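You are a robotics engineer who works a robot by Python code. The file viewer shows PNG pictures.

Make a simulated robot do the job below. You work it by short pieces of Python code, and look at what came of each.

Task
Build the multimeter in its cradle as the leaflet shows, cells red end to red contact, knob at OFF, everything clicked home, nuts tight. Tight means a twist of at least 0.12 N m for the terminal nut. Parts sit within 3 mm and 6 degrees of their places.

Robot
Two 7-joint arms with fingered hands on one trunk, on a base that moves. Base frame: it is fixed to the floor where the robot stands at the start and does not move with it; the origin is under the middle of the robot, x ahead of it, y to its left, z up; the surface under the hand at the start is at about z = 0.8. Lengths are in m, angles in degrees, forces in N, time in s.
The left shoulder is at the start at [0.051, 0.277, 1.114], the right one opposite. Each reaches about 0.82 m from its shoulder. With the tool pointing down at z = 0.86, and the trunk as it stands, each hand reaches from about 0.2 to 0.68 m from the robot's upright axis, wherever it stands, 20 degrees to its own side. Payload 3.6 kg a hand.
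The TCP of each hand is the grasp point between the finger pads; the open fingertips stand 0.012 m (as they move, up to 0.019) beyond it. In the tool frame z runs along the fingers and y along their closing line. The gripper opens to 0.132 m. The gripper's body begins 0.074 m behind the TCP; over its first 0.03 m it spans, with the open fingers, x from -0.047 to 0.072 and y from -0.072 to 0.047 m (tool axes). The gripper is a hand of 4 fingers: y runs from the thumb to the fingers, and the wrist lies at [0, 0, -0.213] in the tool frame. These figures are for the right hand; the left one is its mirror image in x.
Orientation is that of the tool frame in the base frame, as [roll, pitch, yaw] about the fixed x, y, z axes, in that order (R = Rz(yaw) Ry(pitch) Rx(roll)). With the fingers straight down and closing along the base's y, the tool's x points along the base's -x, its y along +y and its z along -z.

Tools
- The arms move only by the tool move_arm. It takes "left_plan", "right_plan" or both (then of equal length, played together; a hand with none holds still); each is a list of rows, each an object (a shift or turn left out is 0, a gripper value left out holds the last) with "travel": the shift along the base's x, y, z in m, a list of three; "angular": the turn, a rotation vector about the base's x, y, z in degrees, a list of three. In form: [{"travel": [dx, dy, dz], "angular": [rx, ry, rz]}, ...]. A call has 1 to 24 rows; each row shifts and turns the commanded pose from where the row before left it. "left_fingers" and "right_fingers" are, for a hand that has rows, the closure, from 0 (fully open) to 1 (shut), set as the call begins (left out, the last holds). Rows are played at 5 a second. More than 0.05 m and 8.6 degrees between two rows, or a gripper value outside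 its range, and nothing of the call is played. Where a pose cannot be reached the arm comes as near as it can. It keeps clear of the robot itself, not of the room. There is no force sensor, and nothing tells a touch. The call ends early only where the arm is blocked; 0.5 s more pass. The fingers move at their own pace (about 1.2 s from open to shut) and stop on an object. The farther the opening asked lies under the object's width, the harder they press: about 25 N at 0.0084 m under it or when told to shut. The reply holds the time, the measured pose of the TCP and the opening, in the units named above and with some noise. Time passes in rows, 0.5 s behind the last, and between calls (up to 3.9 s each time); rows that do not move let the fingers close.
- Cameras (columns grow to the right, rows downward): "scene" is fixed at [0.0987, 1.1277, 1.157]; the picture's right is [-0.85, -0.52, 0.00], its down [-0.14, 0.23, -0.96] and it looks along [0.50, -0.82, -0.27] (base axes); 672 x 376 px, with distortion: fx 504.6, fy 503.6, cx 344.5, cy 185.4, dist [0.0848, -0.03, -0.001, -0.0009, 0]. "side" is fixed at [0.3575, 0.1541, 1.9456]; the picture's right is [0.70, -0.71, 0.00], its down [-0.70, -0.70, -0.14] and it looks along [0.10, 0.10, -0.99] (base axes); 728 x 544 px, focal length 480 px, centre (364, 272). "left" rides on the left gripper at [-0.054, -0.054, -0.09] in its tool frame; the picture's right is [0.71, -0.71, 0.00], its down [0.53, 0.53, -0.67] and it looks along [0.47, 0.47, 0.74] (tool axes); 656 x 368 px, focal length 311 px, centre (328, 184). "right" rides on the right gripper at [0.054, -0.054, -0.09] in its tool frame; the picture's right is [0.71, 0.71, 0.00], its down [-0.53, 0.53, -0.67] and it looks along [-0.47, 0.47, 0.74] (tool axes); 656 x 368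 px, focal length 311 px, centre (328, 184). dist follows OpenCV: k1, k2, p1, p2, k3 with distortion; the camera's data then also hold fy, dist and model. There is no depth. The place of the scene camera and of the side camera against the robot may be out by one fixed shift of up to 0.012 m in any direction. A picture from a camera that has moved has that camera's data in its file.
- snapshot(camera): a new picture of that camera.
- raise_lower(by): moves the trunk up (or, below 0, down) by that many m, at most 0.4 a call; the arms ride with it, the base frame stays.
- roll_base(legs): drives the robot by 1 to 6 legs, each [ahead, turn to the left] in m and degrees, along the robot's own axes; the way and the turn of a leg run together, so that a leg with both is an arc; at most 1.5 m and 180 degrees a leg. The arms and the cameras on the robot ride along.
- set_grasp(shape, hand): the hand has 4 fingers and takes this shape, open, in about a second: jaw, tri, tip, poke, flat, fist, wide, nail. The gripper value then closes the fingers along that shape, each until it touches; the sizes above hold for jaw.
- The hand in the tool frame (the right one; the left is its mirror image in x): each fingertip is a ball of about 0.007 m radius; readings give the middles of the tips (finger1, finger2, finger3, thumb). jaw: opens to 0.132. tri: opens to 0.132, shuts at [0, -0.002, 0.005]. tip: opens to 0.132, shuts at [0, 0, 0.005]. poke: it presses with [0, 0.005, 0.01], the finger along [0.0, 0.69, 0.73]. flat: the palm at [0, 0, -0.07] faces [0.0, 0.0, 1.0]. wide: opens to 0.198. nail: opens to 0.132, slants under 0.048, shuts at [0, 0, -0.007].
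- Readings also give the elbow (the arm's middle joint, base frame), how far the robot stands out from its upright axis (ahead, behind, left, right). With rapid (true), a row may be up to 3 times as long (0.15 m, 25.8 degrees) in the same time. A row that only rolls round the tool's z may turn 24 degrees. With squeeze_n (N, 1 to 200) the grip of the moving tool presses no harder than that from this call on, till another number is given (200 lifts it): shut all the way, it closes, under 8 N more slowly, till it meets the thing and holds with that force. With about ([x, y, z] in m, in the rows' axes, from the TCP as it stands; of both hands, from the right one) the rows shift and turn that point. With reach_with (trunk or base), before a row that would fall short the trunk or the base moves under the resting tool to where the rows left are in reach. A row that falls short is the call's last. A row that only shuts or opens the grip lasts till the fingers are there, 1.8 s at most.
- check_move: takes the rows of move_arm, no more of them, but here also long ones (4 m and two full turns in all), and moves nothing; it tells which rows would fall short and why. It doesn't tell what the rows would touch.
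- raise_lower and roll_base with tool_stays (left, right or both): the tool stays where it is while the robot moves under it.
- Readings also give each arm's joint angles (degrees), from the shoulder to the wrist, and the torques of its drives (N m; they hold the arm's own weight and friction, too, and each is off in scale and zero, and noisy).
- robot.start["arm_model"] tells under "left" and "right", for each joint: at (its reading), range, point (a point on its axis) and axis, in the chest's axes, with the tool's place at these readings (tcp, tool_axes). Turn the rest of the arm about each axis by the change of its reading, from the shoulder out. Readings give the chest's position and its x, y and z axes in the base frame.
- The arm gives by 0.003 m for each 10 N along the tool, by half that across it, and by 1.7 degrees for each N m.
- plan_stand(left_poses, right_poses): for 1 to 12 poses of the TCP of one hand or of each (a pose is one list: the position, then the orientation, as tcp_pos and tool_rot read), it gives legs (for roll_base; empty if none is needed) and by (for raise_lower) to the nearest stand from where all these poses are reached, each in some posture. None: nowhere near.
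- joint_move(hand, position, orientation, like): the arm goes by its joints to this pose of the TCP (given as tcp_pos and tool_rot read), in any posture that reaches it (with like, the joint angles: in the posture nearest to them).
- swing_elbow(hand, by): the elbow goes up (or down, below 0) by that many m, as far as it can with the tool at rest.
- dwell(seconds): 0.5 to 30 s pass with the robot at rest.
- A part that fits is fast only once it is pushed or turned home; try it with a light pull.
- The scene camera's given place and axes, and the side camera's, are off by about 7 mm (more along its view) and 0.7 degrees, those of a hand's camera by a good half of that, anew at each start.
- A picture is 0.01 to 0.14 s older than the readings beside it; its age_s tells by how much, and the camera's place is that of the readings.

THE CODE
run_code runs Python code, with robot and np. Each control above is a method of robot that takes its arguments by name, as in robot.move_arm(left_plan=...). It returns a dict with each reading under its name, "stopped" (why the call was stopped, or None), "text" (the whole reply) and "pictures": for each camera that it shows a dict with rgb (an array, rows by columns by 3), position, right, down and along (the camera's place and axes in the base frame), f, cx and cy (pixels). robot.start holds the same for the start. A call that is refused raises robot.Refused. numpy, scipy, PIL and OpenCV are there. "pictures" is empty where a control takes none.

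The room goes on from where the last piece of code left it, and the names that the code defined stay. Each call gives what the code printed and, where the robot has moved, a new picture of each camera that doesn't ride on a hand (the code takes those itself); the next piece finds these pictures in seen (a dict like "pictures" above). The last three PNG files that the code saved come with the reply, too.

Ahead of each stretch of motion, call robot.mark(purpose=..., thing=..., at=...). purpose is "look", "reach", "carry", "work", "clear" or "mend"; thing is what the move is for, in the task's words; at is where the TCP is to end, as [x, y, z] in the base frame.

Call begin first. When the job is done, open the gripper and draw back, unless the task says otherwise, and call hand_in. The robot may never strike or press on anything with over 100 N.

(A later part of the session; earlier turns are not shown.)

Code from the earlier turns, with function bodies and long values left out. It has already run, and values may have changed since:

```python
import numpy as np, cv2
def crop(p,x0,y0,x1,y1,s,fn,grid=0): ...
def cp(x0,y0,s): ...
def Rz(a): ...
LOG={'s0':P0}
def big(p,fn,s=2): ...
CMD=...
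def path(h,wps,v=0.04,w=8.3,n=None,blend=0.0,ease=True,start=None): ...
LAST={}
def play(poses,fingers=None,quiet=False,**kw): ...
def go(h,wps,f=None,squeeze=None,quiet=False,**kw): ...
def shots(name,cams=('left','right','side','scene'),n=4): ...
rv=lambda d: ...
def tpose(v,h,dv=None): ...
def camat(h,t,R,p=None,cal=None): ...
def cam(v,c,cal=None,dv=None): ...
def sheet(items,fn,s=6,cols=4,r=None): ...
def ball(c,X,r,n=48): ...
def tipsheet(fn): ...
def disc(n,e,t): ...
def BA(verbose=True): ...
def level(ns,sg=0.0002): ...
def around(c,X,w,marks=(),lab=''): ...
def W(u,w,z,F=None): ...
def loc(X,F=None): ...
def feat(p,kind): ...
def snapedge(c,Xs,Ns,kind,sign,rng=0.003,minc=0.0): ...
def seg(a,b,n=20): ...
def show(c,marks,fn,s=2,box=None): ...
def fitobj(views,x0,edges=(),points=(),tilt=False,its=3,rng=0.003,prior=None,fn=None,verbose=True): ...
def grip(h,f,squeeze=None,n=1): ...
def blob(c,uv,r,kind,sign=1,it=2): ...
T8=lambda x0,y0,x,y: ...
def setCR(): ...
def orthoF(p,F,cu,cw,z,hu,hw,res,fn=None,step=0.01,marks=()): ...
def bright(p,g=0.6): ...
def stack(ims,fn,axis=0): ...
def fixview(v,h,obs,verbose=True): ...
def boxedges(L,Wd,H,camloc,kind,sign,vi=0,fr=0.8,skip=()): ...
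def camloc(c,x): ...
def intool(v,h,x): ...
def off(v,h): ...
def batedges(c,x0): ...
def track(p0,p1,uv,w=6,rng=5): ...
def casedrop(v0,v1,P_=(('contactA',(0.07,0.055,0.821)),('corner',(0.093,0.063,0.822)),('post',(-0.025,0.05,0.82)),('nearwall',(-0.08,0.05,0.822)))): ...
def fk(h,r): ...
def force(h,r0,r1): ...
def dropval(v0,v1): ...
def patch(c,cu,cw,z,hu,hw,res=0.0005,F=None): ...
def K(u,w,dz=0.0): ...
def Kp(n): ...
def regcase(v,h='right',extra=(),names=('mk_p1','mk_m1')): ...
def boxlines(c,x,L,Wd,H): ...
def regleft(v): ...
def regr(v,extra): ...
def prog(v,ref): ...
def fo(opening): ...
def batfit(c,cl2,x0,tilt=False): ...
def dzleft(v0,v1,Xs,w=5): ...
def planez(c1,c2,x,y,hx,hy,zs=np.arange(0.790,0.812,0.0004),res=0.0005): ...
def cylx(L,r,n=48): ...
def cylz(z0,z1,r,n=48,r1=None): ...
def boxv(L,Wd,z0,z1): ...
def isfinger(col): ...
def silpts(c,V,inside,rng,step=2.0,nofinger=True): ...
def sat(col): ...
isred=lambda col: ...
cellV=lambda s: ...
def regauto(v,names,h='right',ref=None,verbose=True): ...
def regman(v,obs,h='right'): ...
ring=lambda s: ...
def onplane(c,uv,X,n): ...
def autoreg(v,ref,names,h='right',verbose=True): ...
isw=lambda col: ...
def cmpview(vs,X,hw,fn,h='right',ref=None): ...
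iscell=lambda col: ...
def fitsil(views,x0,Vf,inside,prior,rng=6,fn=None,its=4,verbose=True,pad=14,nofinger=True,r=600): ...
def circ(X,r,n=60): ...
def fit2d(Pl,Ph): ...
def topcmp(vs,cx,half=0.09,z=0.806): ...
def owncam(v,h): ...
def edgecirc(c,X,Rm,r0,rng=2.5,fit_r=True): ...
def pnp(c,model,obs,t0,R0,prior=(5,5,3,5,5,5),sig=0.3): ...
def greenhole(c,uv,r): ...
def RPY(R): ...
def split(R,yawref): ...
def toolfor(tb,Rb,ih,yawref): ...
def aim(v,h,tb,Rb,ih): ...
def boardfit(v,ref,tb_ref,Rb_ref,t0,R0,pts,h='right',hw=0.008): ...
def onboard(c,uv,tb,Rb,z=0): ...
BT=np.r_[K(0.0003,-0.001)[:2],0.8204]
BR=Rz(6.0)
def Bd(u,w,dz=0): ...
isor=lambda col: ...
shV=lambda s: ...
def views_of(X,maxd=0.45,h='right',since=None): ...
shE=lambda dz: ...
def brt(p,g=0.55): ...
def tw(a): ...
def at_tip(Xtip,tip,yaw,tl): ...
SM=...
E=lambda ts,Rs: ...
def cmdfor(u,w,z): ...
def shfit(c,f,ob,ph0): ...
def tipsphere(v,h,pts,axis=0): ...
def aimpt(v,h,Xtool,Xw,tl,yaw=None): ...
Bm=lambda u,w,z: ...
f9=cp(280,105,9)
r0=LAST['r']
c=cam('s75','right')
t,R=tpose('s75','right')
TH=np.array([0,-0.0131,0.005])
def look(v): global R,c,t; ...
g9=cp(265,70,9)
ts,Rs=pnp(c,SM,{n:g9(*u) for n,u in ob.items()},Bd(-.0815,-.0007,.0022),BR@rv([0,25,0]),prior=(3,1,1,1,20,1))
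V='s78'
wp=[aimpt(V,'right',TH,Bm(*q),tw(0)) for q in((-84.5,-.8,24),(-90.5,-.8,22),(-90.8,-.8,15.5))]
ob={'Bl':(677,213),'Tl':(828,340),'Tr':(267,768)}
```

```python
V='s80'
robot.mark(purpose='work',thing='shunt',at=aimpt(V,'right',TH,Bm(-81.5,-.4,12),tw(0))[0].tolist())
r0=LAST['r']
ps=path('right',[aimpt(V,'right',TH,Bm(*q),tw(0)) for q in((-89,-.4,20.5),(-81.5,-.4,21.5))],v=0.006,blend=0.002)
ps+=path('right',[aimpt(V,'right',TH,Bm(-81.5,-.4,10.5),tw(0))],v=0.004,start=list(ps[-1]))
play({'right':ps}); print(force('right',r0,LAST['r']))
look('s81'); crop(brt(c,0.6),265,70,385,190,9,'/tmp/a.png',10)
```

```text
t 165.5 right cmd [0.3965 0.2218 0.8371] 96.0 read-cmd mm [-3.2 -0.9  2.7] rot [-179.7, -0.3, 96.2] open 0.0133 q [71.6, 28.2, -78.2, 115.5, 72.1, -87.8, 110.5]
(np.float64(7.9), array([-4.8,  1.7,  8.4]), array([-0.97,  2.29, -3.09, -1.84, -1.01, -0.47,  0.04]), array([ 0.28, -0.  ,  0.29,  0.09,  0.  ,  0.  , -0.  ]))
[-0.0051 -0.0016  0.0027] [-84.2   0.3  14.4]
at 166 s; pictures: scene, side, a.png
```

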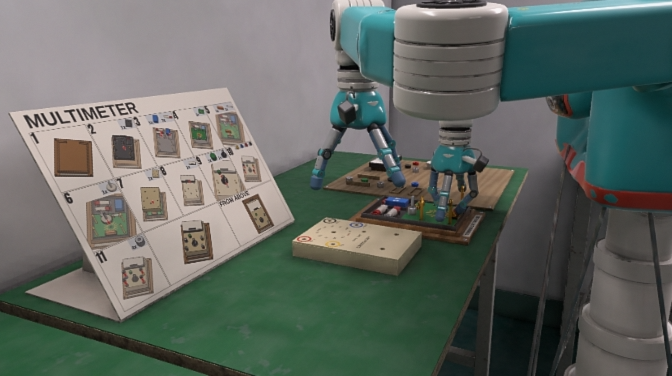

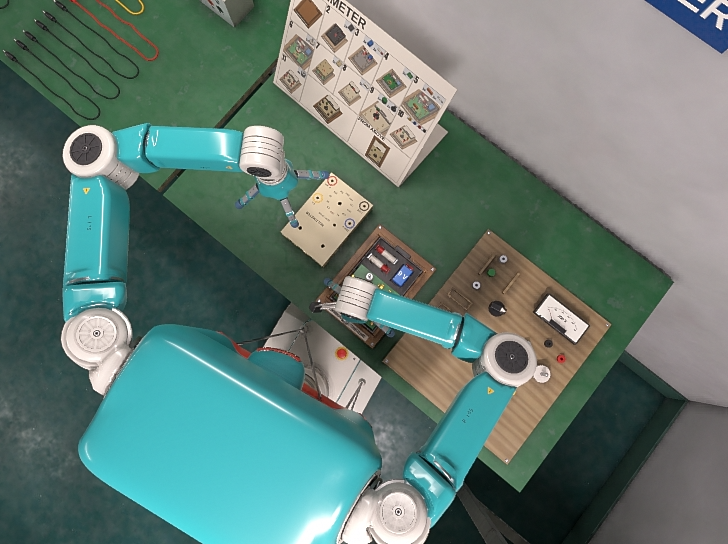

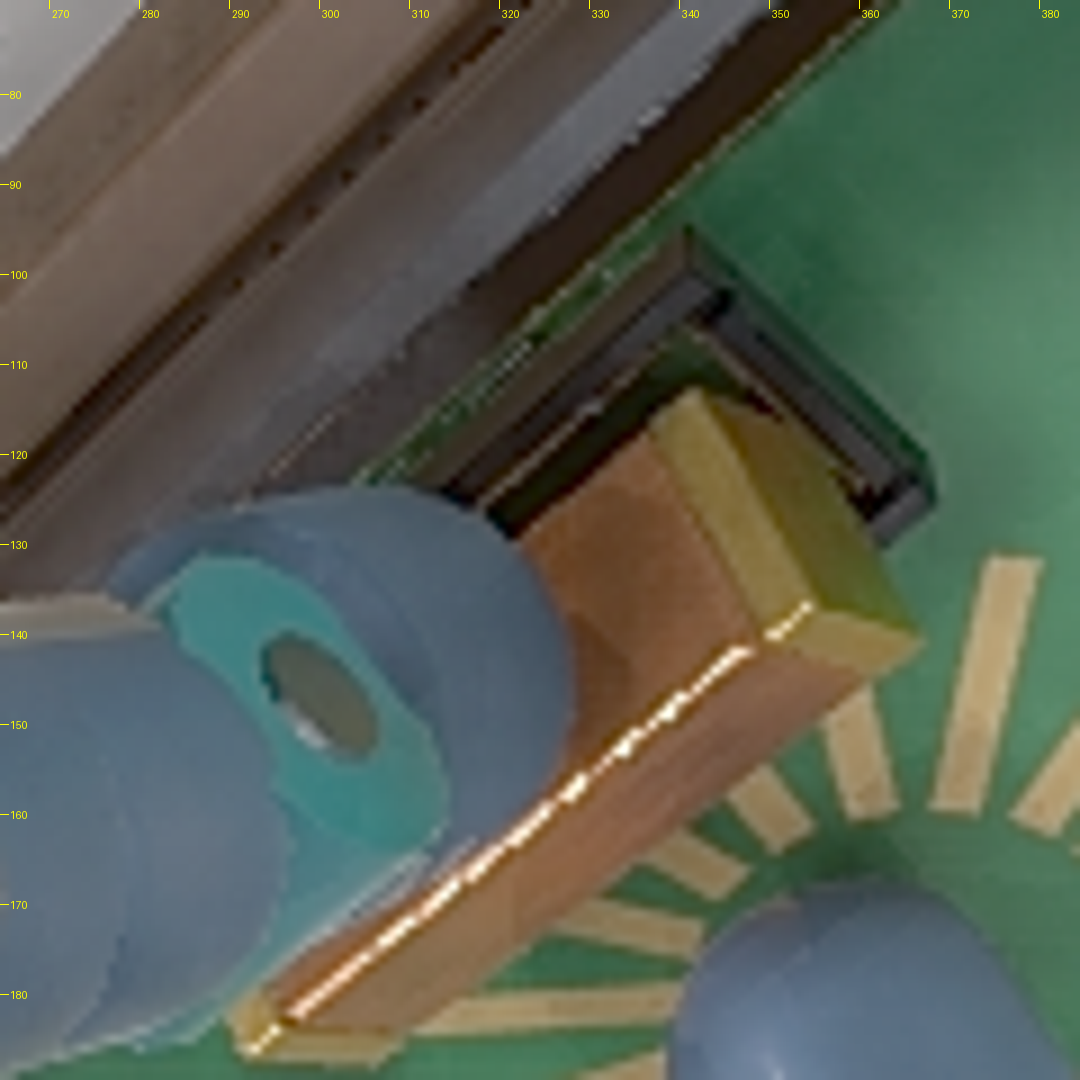

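```python
ob={'Al':(697,385),'Bl':(815,603),'Tl':(928,640),'Ll':(790,420),'Br':(243,1058),'Tr':(382,1065)}
ts,Rs=pnp(c,SM,{n:g9(*u) for n,u in ob.items()},Bd(-.0805,-.0005,.003),BR@rv([0,38,0]),prior=(3,1,1,1,20,2))
print(RPY(BR.T@Rs),{n:np.round(BR.T@(ts+Rs@SM[n]-BT)*1e3,1).tolist() for n in ob})
for lab,u,z in(('near-left top outer',(692,270),.0043),('far-left top',(938,500),.0043),('near-left bottom outer',(688,227),0)): print(lab,np.round(onboard(c,g9(*u),BT,BR,z)*1e3,1))
print(tipsphere('s81','right',[g9(*p) for p in [(380,485),(470,510),(540,575),(577,670),(567,760),(520,828)]]))
```

```text
pnp d [-0.45  0.27 -0.28  0.31 -0.49  0.34] sd [0.31 0.23 0.47 0.5  0.8  0.33] res [-0.7 -0.2  0.1  0.1 -0.1 -0.5  1.8  0.9  0.3  0.3 -0.6 -0.3]
[ 0.32 37.48  0.53] {'Al': [-85.0, 17.8, 5.8], 'Bl': [-77.9, 17.8, 15.1], 'Tl': [-69.9, 17.9, 9.0], 'Ll': [-77.1, 17.9, -0.2], 'Br': [-77.7, -18.2, 15.0], 'Tr': [-69.7, -18.1, 8.9]}
near-left top outer [-88.1  20.9   4.3]
far-left top [-72.4  21.1   4.3]
near-left bottom outer [-88.   20.8   0. ]
(array([  0. , -15.4,   7.1]), np.float64(8.68))
at 166 s; pictures: none, as the robot has not moved
```

```python
V='s80'
robot.mark(purpose='mend',thing='shunt',at=aimpt(V,'right',TH,Bm(-90.3,-.4,15.2),tw(0))[0].tolist())
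go('right',[aimpt(V,'right',TH,Bm(*q),tw(0)) for q in((-86,-.4,13),(-89.3,-.4,13.8),(-90.8,-.4,15.0))],v=0.0025,blend=0.001); print(force('right',r0,LAST['r']))
look('s82')
```

```text
t 166.9 right cmd [0.3872 0.2209 0.8416] 96.0 read-cmd mm [-0.9 -1.8 -2. ] rot [-180.0, 0.0, 96.0] open 0.0117 q [71.5, 27.7, -78.5, 116.8, 71.5, -88.5, 112.4]
(np.float64(-2.3), array([ 0.8,  0.6, -2.9]), array([ 1.08, -0.46,  0.09,  0.51,  0.07, -0.21,  0.06]), array([ 0.27, -0.01,  0.28,  0.09, -0.  ,  0.  ,  0.  ]))
[-0.003  -0.0018 -0.0018] [-91.4  -0.1  14.3]
at 167 s; pictures: scene, side, a.png
```

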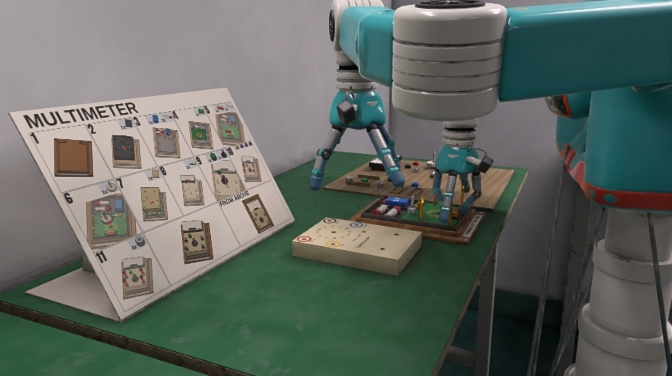

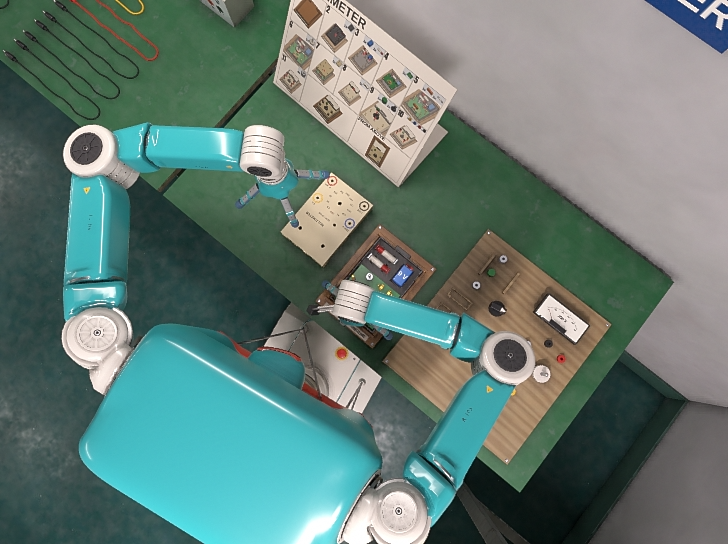

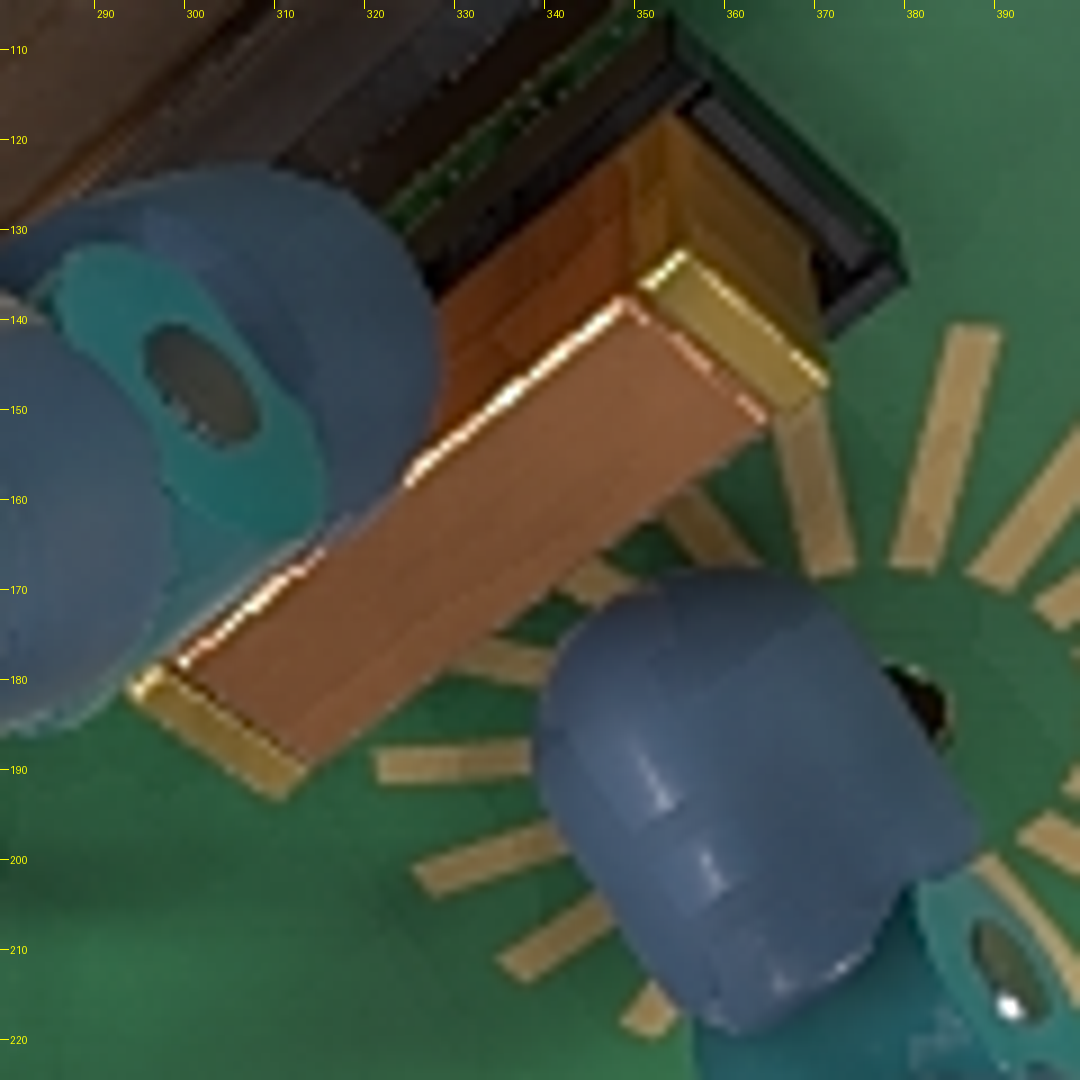

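```python
V='s82'; ob82={'Bl':(685,250),'Tl':(830,385),'Tr':(280,802),'Br':(130,695)}
c82=c; print([np.round(onboard(c,f9(*u),BT,BR,.0117)*1e3,1) for u in ob82.values()])
TC=np.array([0,0,0.005])
robot.mark(purpose='work',thing='shunt',at=aimpt(V,'right',TC,Bm(-80,-.4,12),tw(0))[0].tolist())
p0=CMD['right'][0].copy()
go('right',[(p0+BR@[-0.001,0,0.013],96)],v=0.008,quiet=True)
go('right',[aimpt(V,'right',TC,Bm(-80.3,-.4,25),tw(0))],f=1.0,squeeze=20,n=2)
look('s83'); print(np.round(BR.T@(t+R@TC-BT)*1e3,1),LAST['r']['right_fingertips'])
```

```text
[array([-84.6,  17.5,  11.7]), array([-74.9,  17.4,  11.7]), array([-74.7, -18. ,  11.7]), array([-84.6, -17.9,  11.7])]
t 168.6 right cmd [0.3853 0.2204 0.8522] 96.0 read-cmd mm [-2.  -2.1 -1.3] rot [-180.0, -0.1, 96.0] open 0.0 q [72.4, 28.0, -77.4, 118.2, 72.8, -89.6, 113.3]
[-0.0036 -0.0024 -0.0016] [-94.1  -1.   25.2]
[-81.   -1.   25.2] [[0.0918, -0.0006, -0.0054], [0.0004, 0.0049, 0.0056], [-0.0966, -0.0007, -0.0093], [0.0003, -0.0046, 0.0064]]
at 169 s; pictures: scene, side, a.png
```

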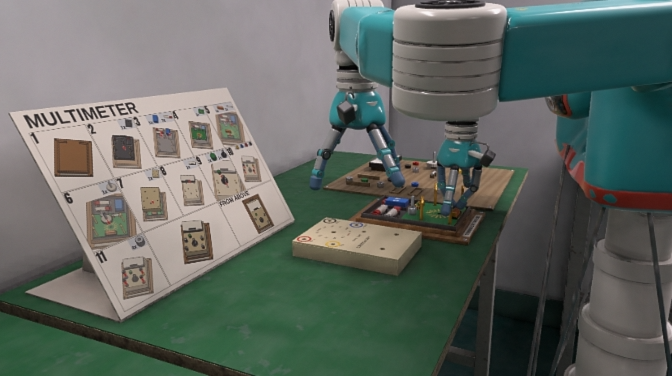

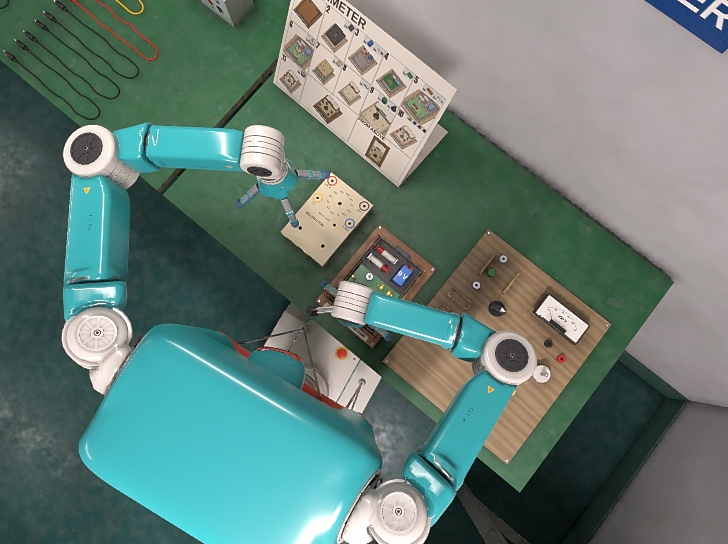

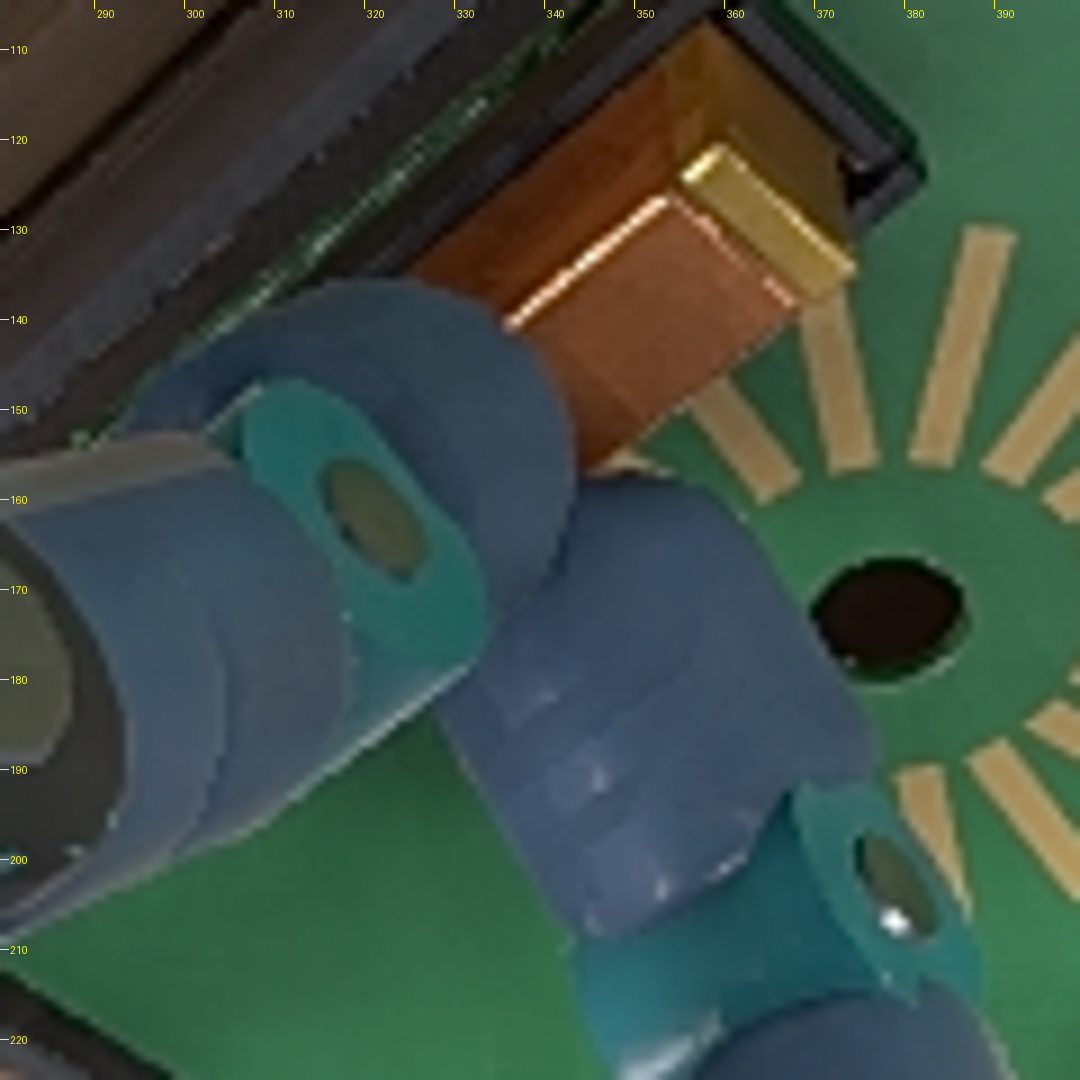

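```python
print([np.round(onboard(c,f9(*u),BT,BR,.0117)*1e3,1) for u in((722,143),(858,268))])
r0=LAST['r']
go('right',[aimpt('s83','right',TC,Bm(-79.6,-.2,11.5),tw(0))],v=0.005); print(force('right',r0,LAST['r']))
look('s84'); print(np.round(BR.T@(t+R@TC-BT)*1e3,1),LAST['r']['right_fingertips'])
```

```text
[array([-84.6,  17.5,  11.7]), array([-75.1,  17.7,  11.7])]
t 169.9 right cmd [0.3866 0.2213 0.8385] 96.0 read-cmd mm [-1.8 -3.2  7.1] rot [179.7, -0.2, 96.1] open 0.0 q [71.9, 27.8, -77.8, 117.4, 72.0, -89.1, 112.6]
(np.float64(21.3), array([ 0.2, -2.3, 22.8]), array([-4.46, -0.69, -7.4 , -1.61, -0.6 ,  0.96,  0.06]), array([ 0.27, -0.  ,  0.29,  0.09, -0.  ,  0.  ,  0.  ]))
[-0.0033 -0.003   0.0071] [-92.4  -0.8  20.1]
[-79.3  -0.8  20.2] [[0.0781, -0.0002, 0.0025], [-0.0001, 0.0035, 0.0052], [-0.0792, -0.0003, 0.0028], [-0.0001, -0.0031, 0.0045]]
at 170 s; pictures: scene, side, a.png
```

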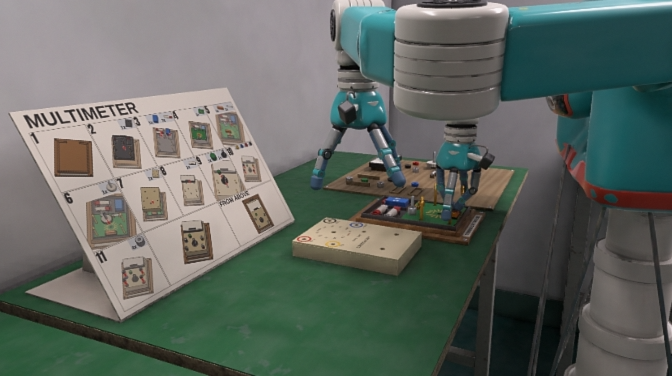

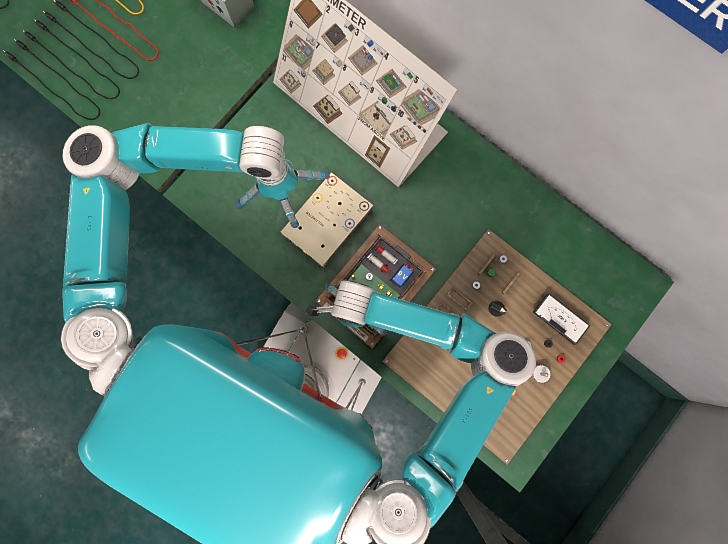

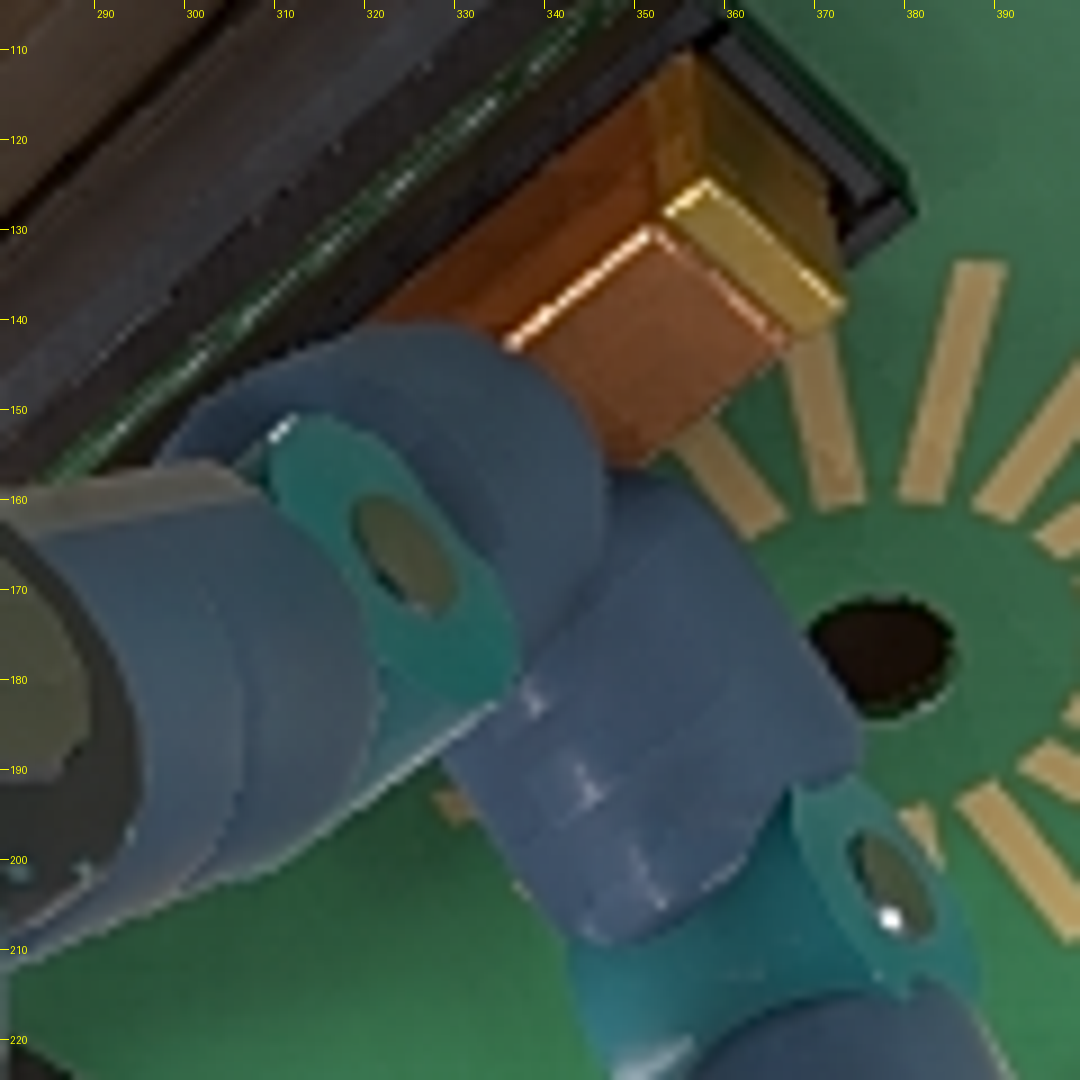

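```python
print([np.round(onboard(c,f9(*u),BT,BR,.0117)*1e3,1) for u in((712,178),(847,304))],np.round(onboard(c,f9(918,210),BT,BR,.0043)*1e3,1))
isf=lambda col:(sat(col)<0.2)&(col.mean(-1)>75)
fuV=lambda s:[cylx(s[0]*1e-3,s[1]*.5e-3)]
xf=fitsil([cam(v,'right') for v in('s50','s49','s56','s55','s11')],[0.552,-0.094,0.8165,94,0,0,32,6.3],fuV,isf,[3,3,3,10,0,0,2,1],fn='/tmp/a.png',r=380)
Xc=Bd(0,-.023,0.005); 
it=[]
for v in('s66','s67','s69','s70','s71'): it.append(around(brt(cam(v,'right'),0.7),Xc,45,[Bd(0,-.023,0)],v))
c11=cam('s11','right'); it.append(around(c11,[0.502,-0.089,0.811],36,[],'s11'))
sheet(it,'/tmp/b.png',r=600,cols=3)
```

```text
[array([-84.4,  17.9,  11.7]), array([-75.1,  18. ,  11.7])] [-72.4  21.2   4.3]
sil [ 0.5524 -0.095   0.815 ] [95.7   0.    0.   28.9   5.99] sd [0.04 0.13 0.09 0.56 0.31 0.26] n [73, 40, 36, 33, 28] rms 0.56
at 170 s; pictures: a.png, b.png
```

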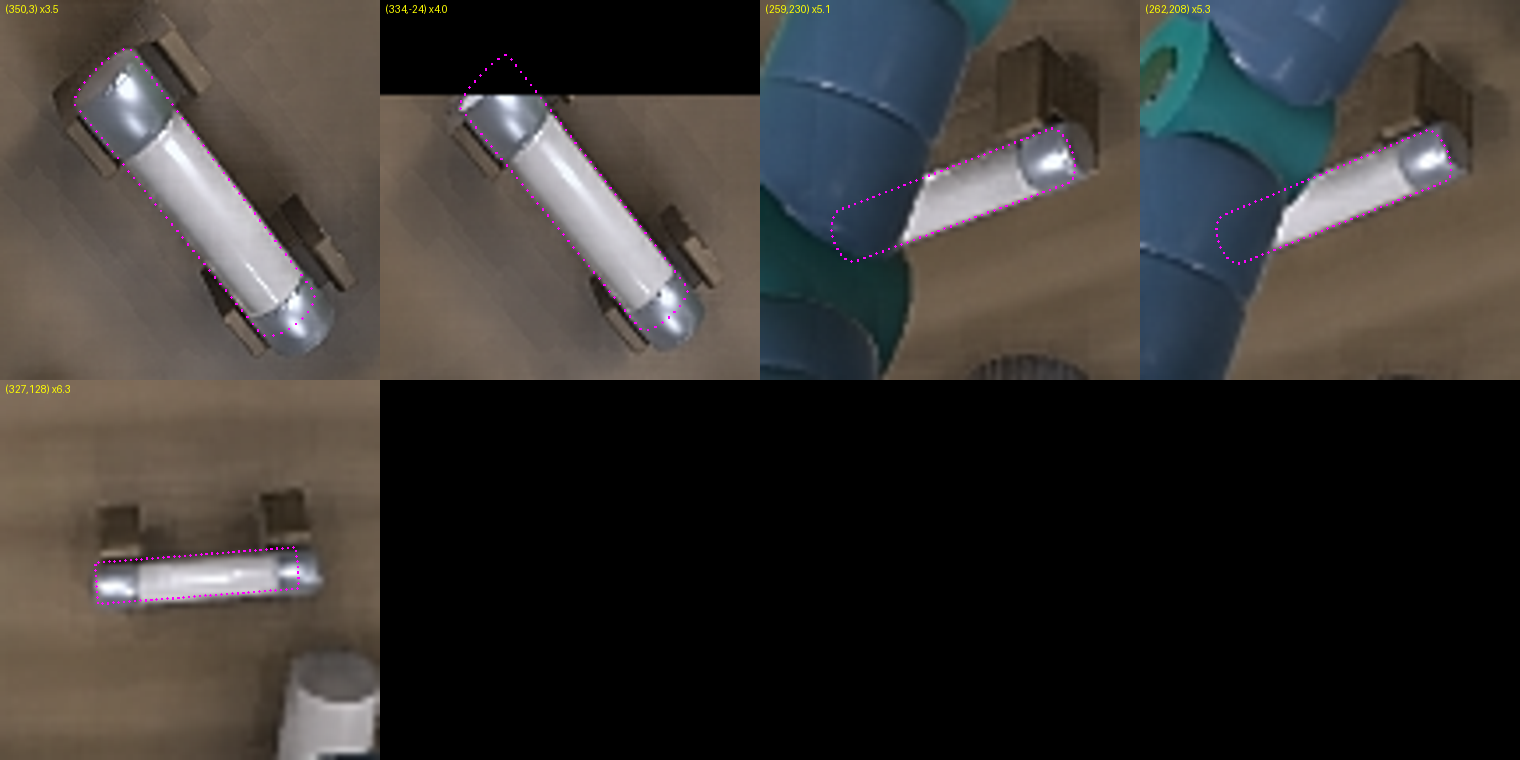

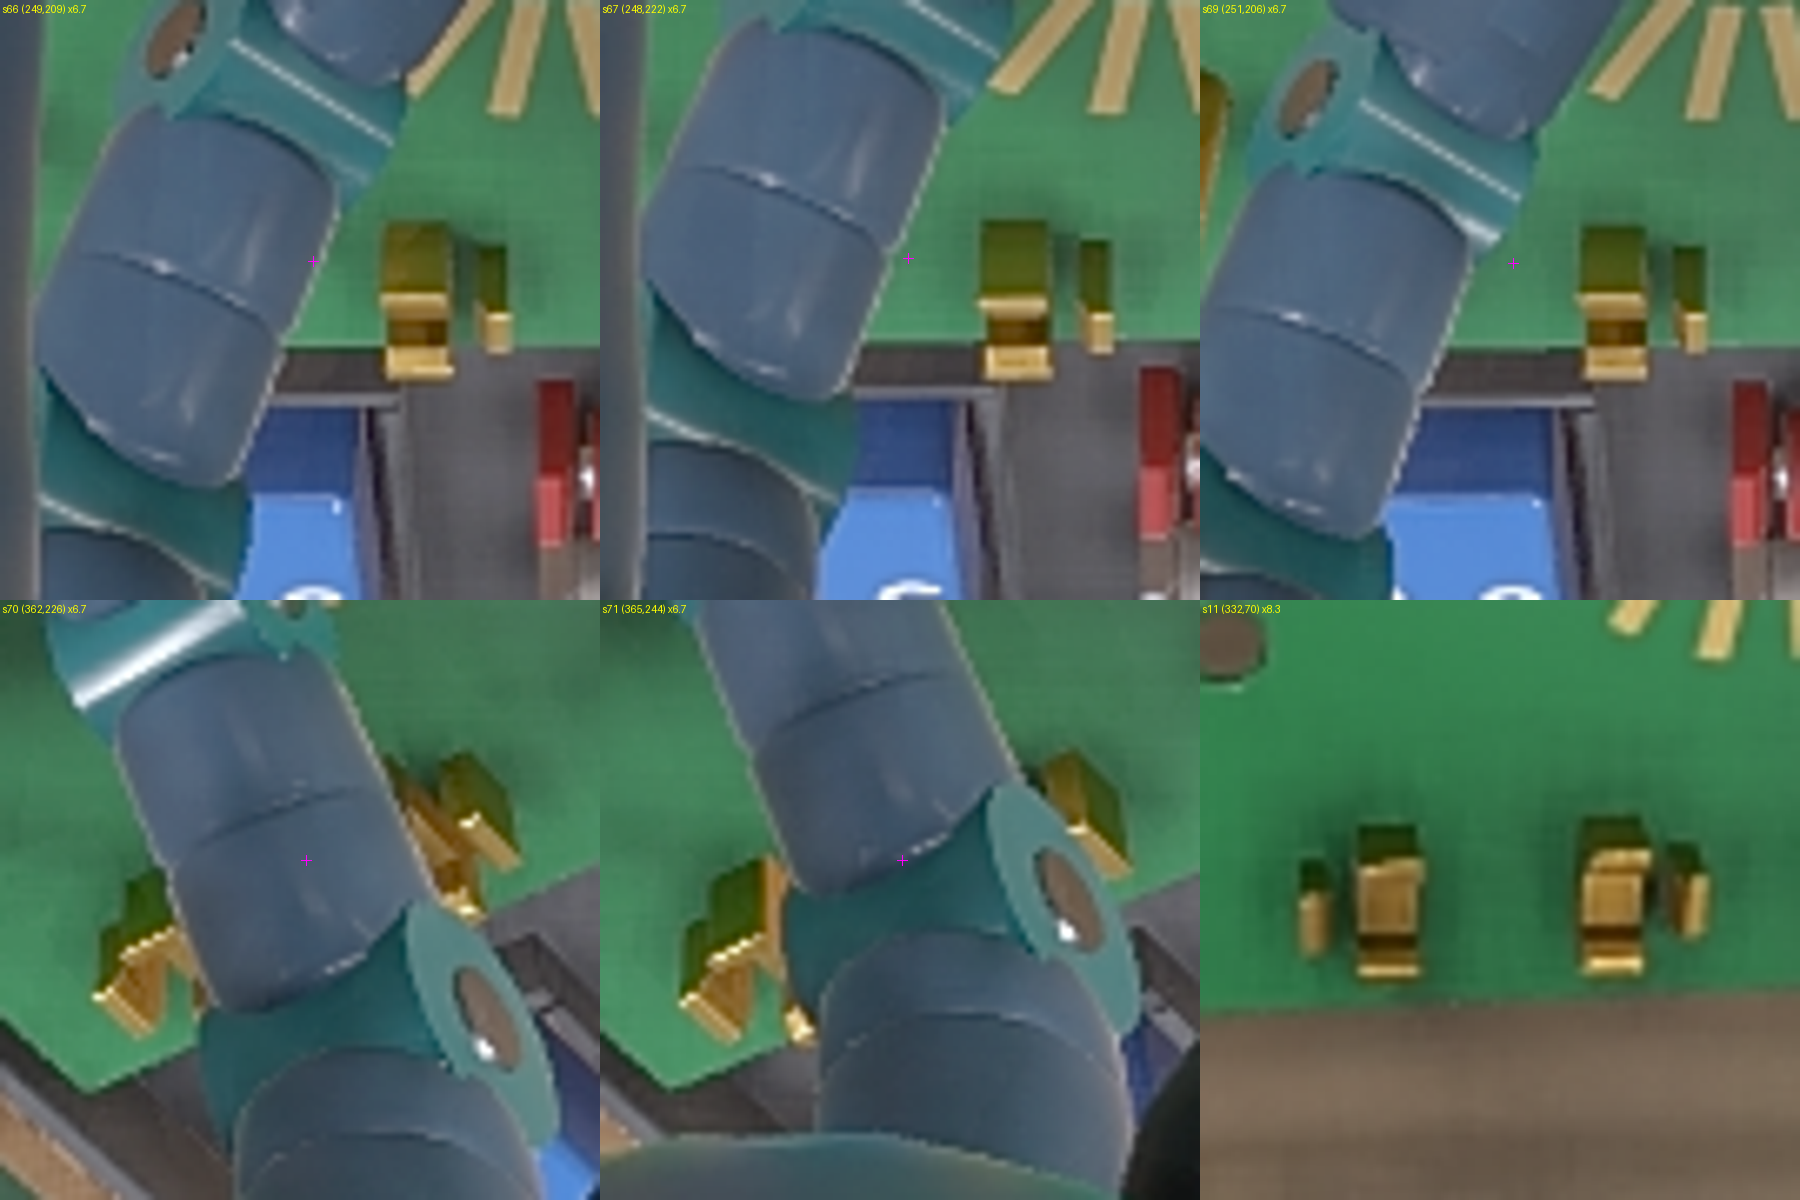

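```python
Fu=np.array([0.5522,-0.0935,0.815]); p0=CMD['right'][0].copy()
ph=np.r_[Fu[0]+0.0025,Fu[1]+0.0022,0.843]
robot.mark(purpose='reach',thing='fuse',at=ph.tolist())
go('right',[(np.r_[p0[:2],0.86],96)],v=0.02,quiet=True,squeeze=2.5)
go('right',[(np.r_[p0[:2],0.90],96),(ph+[-0.01,0.02,0.05],89),(ph,89)],f=fo(0.014),v=0.042,blend=0.02)
shots('s85'); big(LOG['s85']['right'],'/tmp/a.png'); print(LAST['r']['right_fingertips'])
sheet([around(cam('s85','scene'),Bd(-.05,0,0.01),45,[],'scene'),around(cam('s85','side'),Bd(-.02,0,0.0),55,[],'side')],'/tmp/b.png',r=700)
```

```text
t 174.3 right cmd [ 0.5547 -0.0913  0.843 ] 89.0 read-cmd mm [-0.6 -2.  -1.1] rot [179.8, 0.4, 88.9] open 0.0145 q [51.8, 82.5, -67.2, 115.1, 81.6, -71.8, 62.8]
[[0.0955, 0.0, -0.0088], [-0.0001, 0.0137, 0.0049], [-0.0902, 0.0, -0.0046], [0.0001, -0.0145, 0.0049]]
at 174 s; pictures: scene, side, a.png, b.png
```

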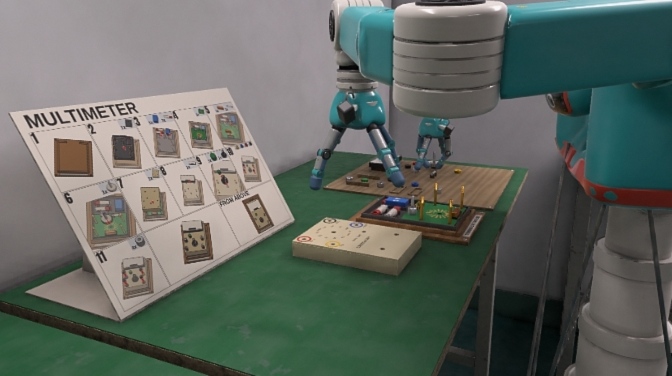

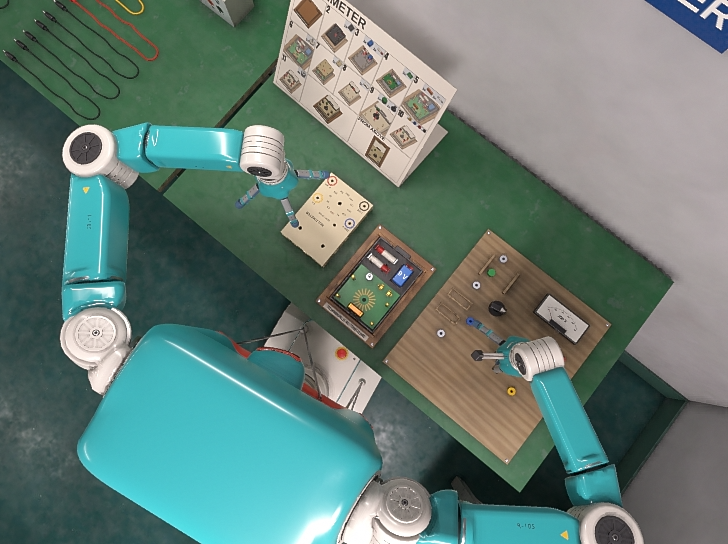

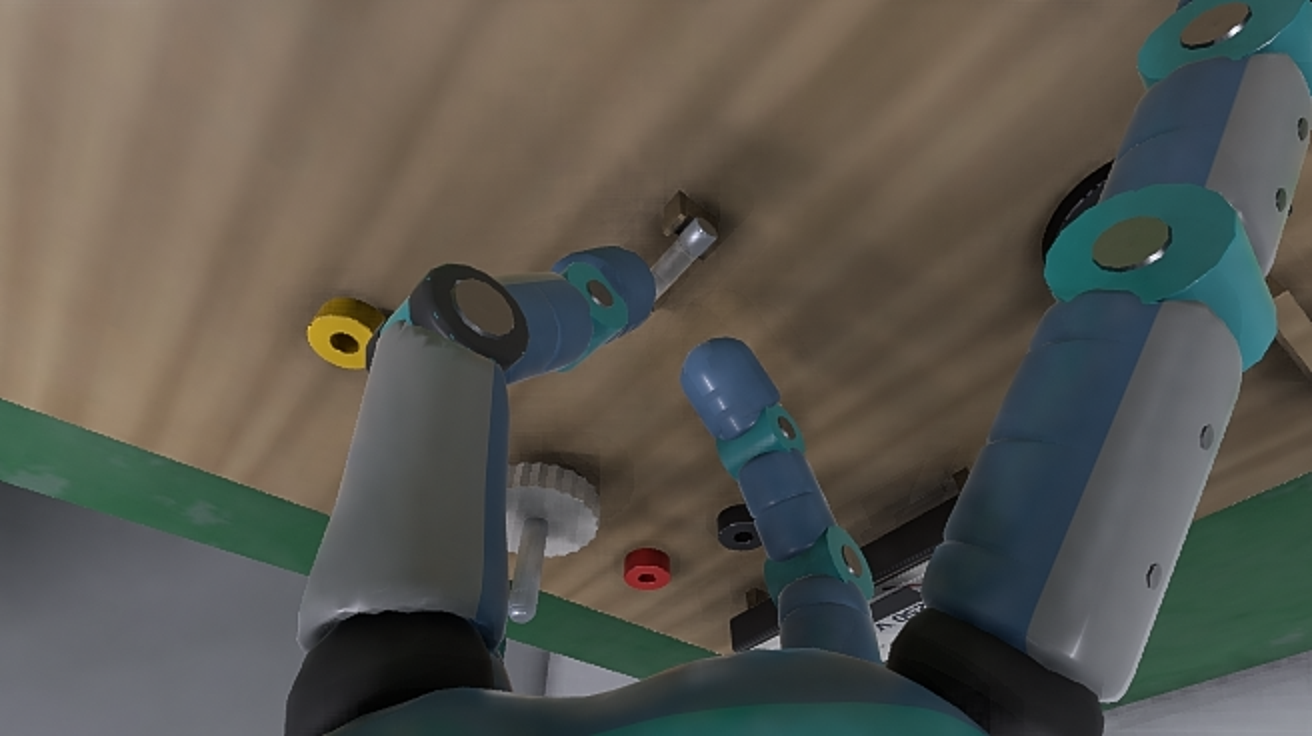

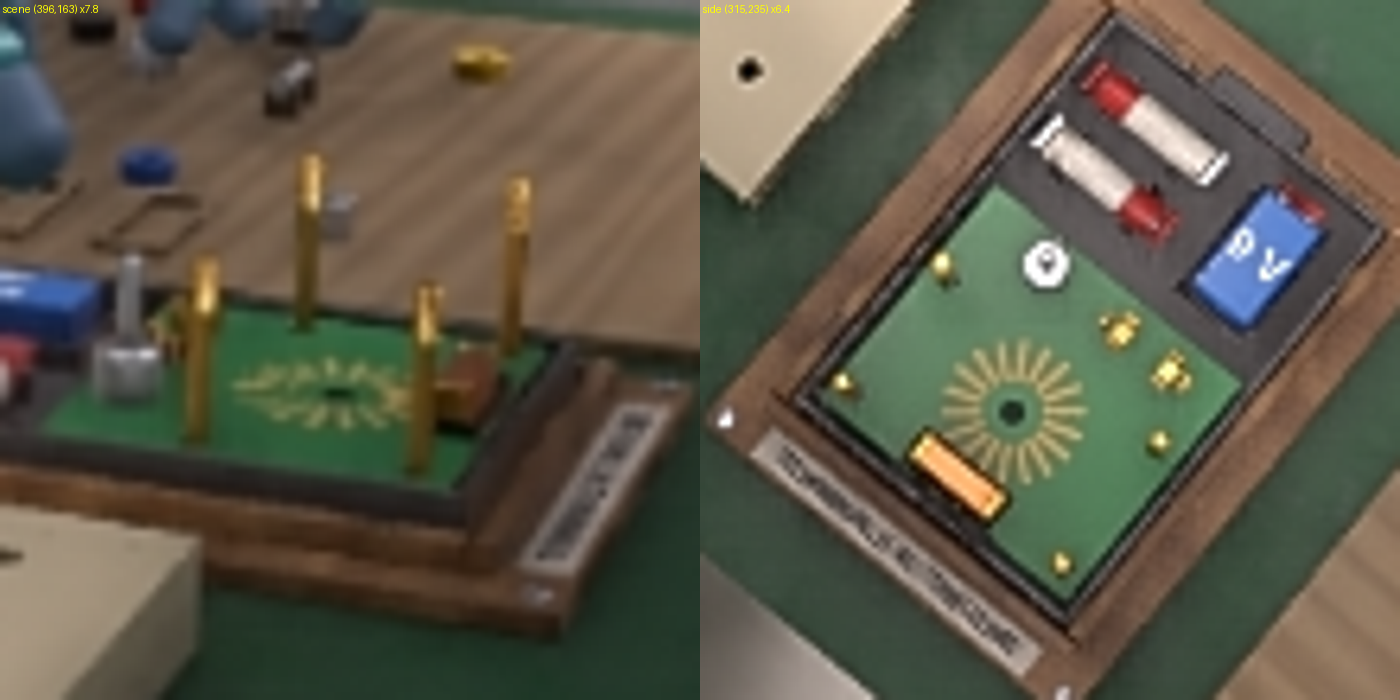

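```python
regman('s85',{'colY':(343,343),'colR':(647,578),'colK':(742,537),'rot_tip':(519,616)})
c=cam('s85','right'); t,R=tpose('s85','right'); print(off('s85','right'),Fu-t)
def fuseM(X,hd,Rm=None):
    Rm=Rz(hd) if Rm is None else Rm; tt=np.linspace(0,2*np.pi,40)
    return [np.array(X)+np.c_[np.full(40,x),.0031*np.cos(tt),.0031*np.sin(tt)]@Rm.T for x in(-.016,-.01,.01,.016)]
sheet([around(brt(cam(v,'right'),.8),Fu,w,fuseM(Fu,95.7),v) for v,w in(('s85',40),('s50',60),('s56',35),('s11',25))],'/tmp/a.png',r=460)
```

```text
view s85 right [ 0.1   0.49 -0.26 -0.    0.04  0.01] res [ 0.1 -0.1 -0.3 -0.2  0.  -0.9  0.1  0.9]
[-0.0005 -0.0018 -0.0008] [-0.002  -0.0004 -0.0272]
at 174 s; pictures: a.png
```

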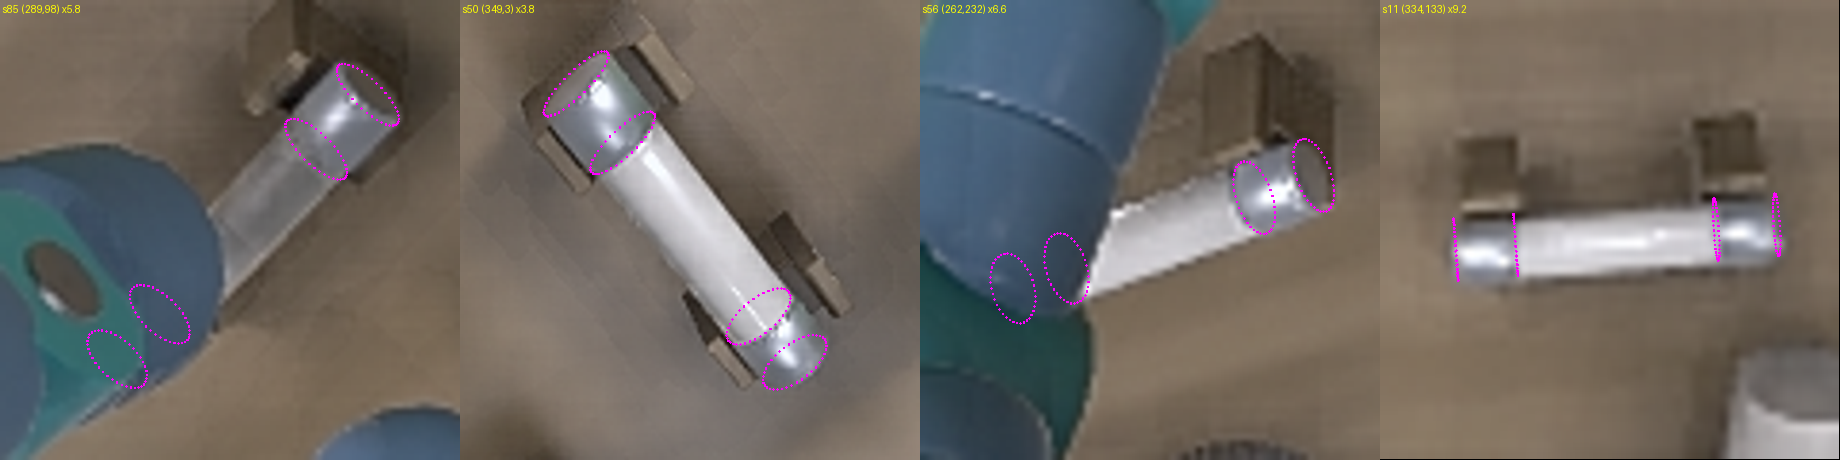

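```python
p0=CMD['right'][0].copy(); pg=p0+(Fu+[0,0,0.0093]-t)
robot.mark(purpose='reach',thing='fuse',at=pg.tolist())
r0=LAST['r']
go('right',[(np.r_[pg[:2],p0[2]-0.005],None),(pg,None)],v=0.009,blend=0.002); print(force('right',r0,LAST['r']))
shots('s86',cams=('right',)); autoreg('s86','s85',['colY','colR','colK']); c=cam('s86','right'); t,R=tpose('s86','right'); print(Fu-t)
sheet([around(brt(c,.8),Fu,60,fuseM(Fu,95.7))],'/tmp/a.png',r=800)
```

```text
t 175.2 right cmd [ 0.5527 -0.0917  0.8251] 89.0 read-cmd mm [-0.3 -2.6 -1.1] rot [179.8, 0.4, 88.9] open 0.0145 q [52.8, 82.2, -70.9, 114.8, 80.5, -69.2, 63.4]
(np.float64(0.8), array([-0.5,  0.4,  1.1]), array([-0.77,  0.19,  0.24, -0.24, -0.06,  0.2 ,  0.03]), array([ 0.34,  0.15,  0.28,  0.03, -0.  , -0.  , -0.  ]))
view s86 right [-0.6   0.43 -0.8   0.01  0.01 -0.  ] res [-0.  -0.1  0.1 -0.  -0.1 -0.1]
['colY', 'colR', 'colK']
[ 0.0005  0.0004 -0.0092]
at 175 s; pictures: scene, side, a.png
```

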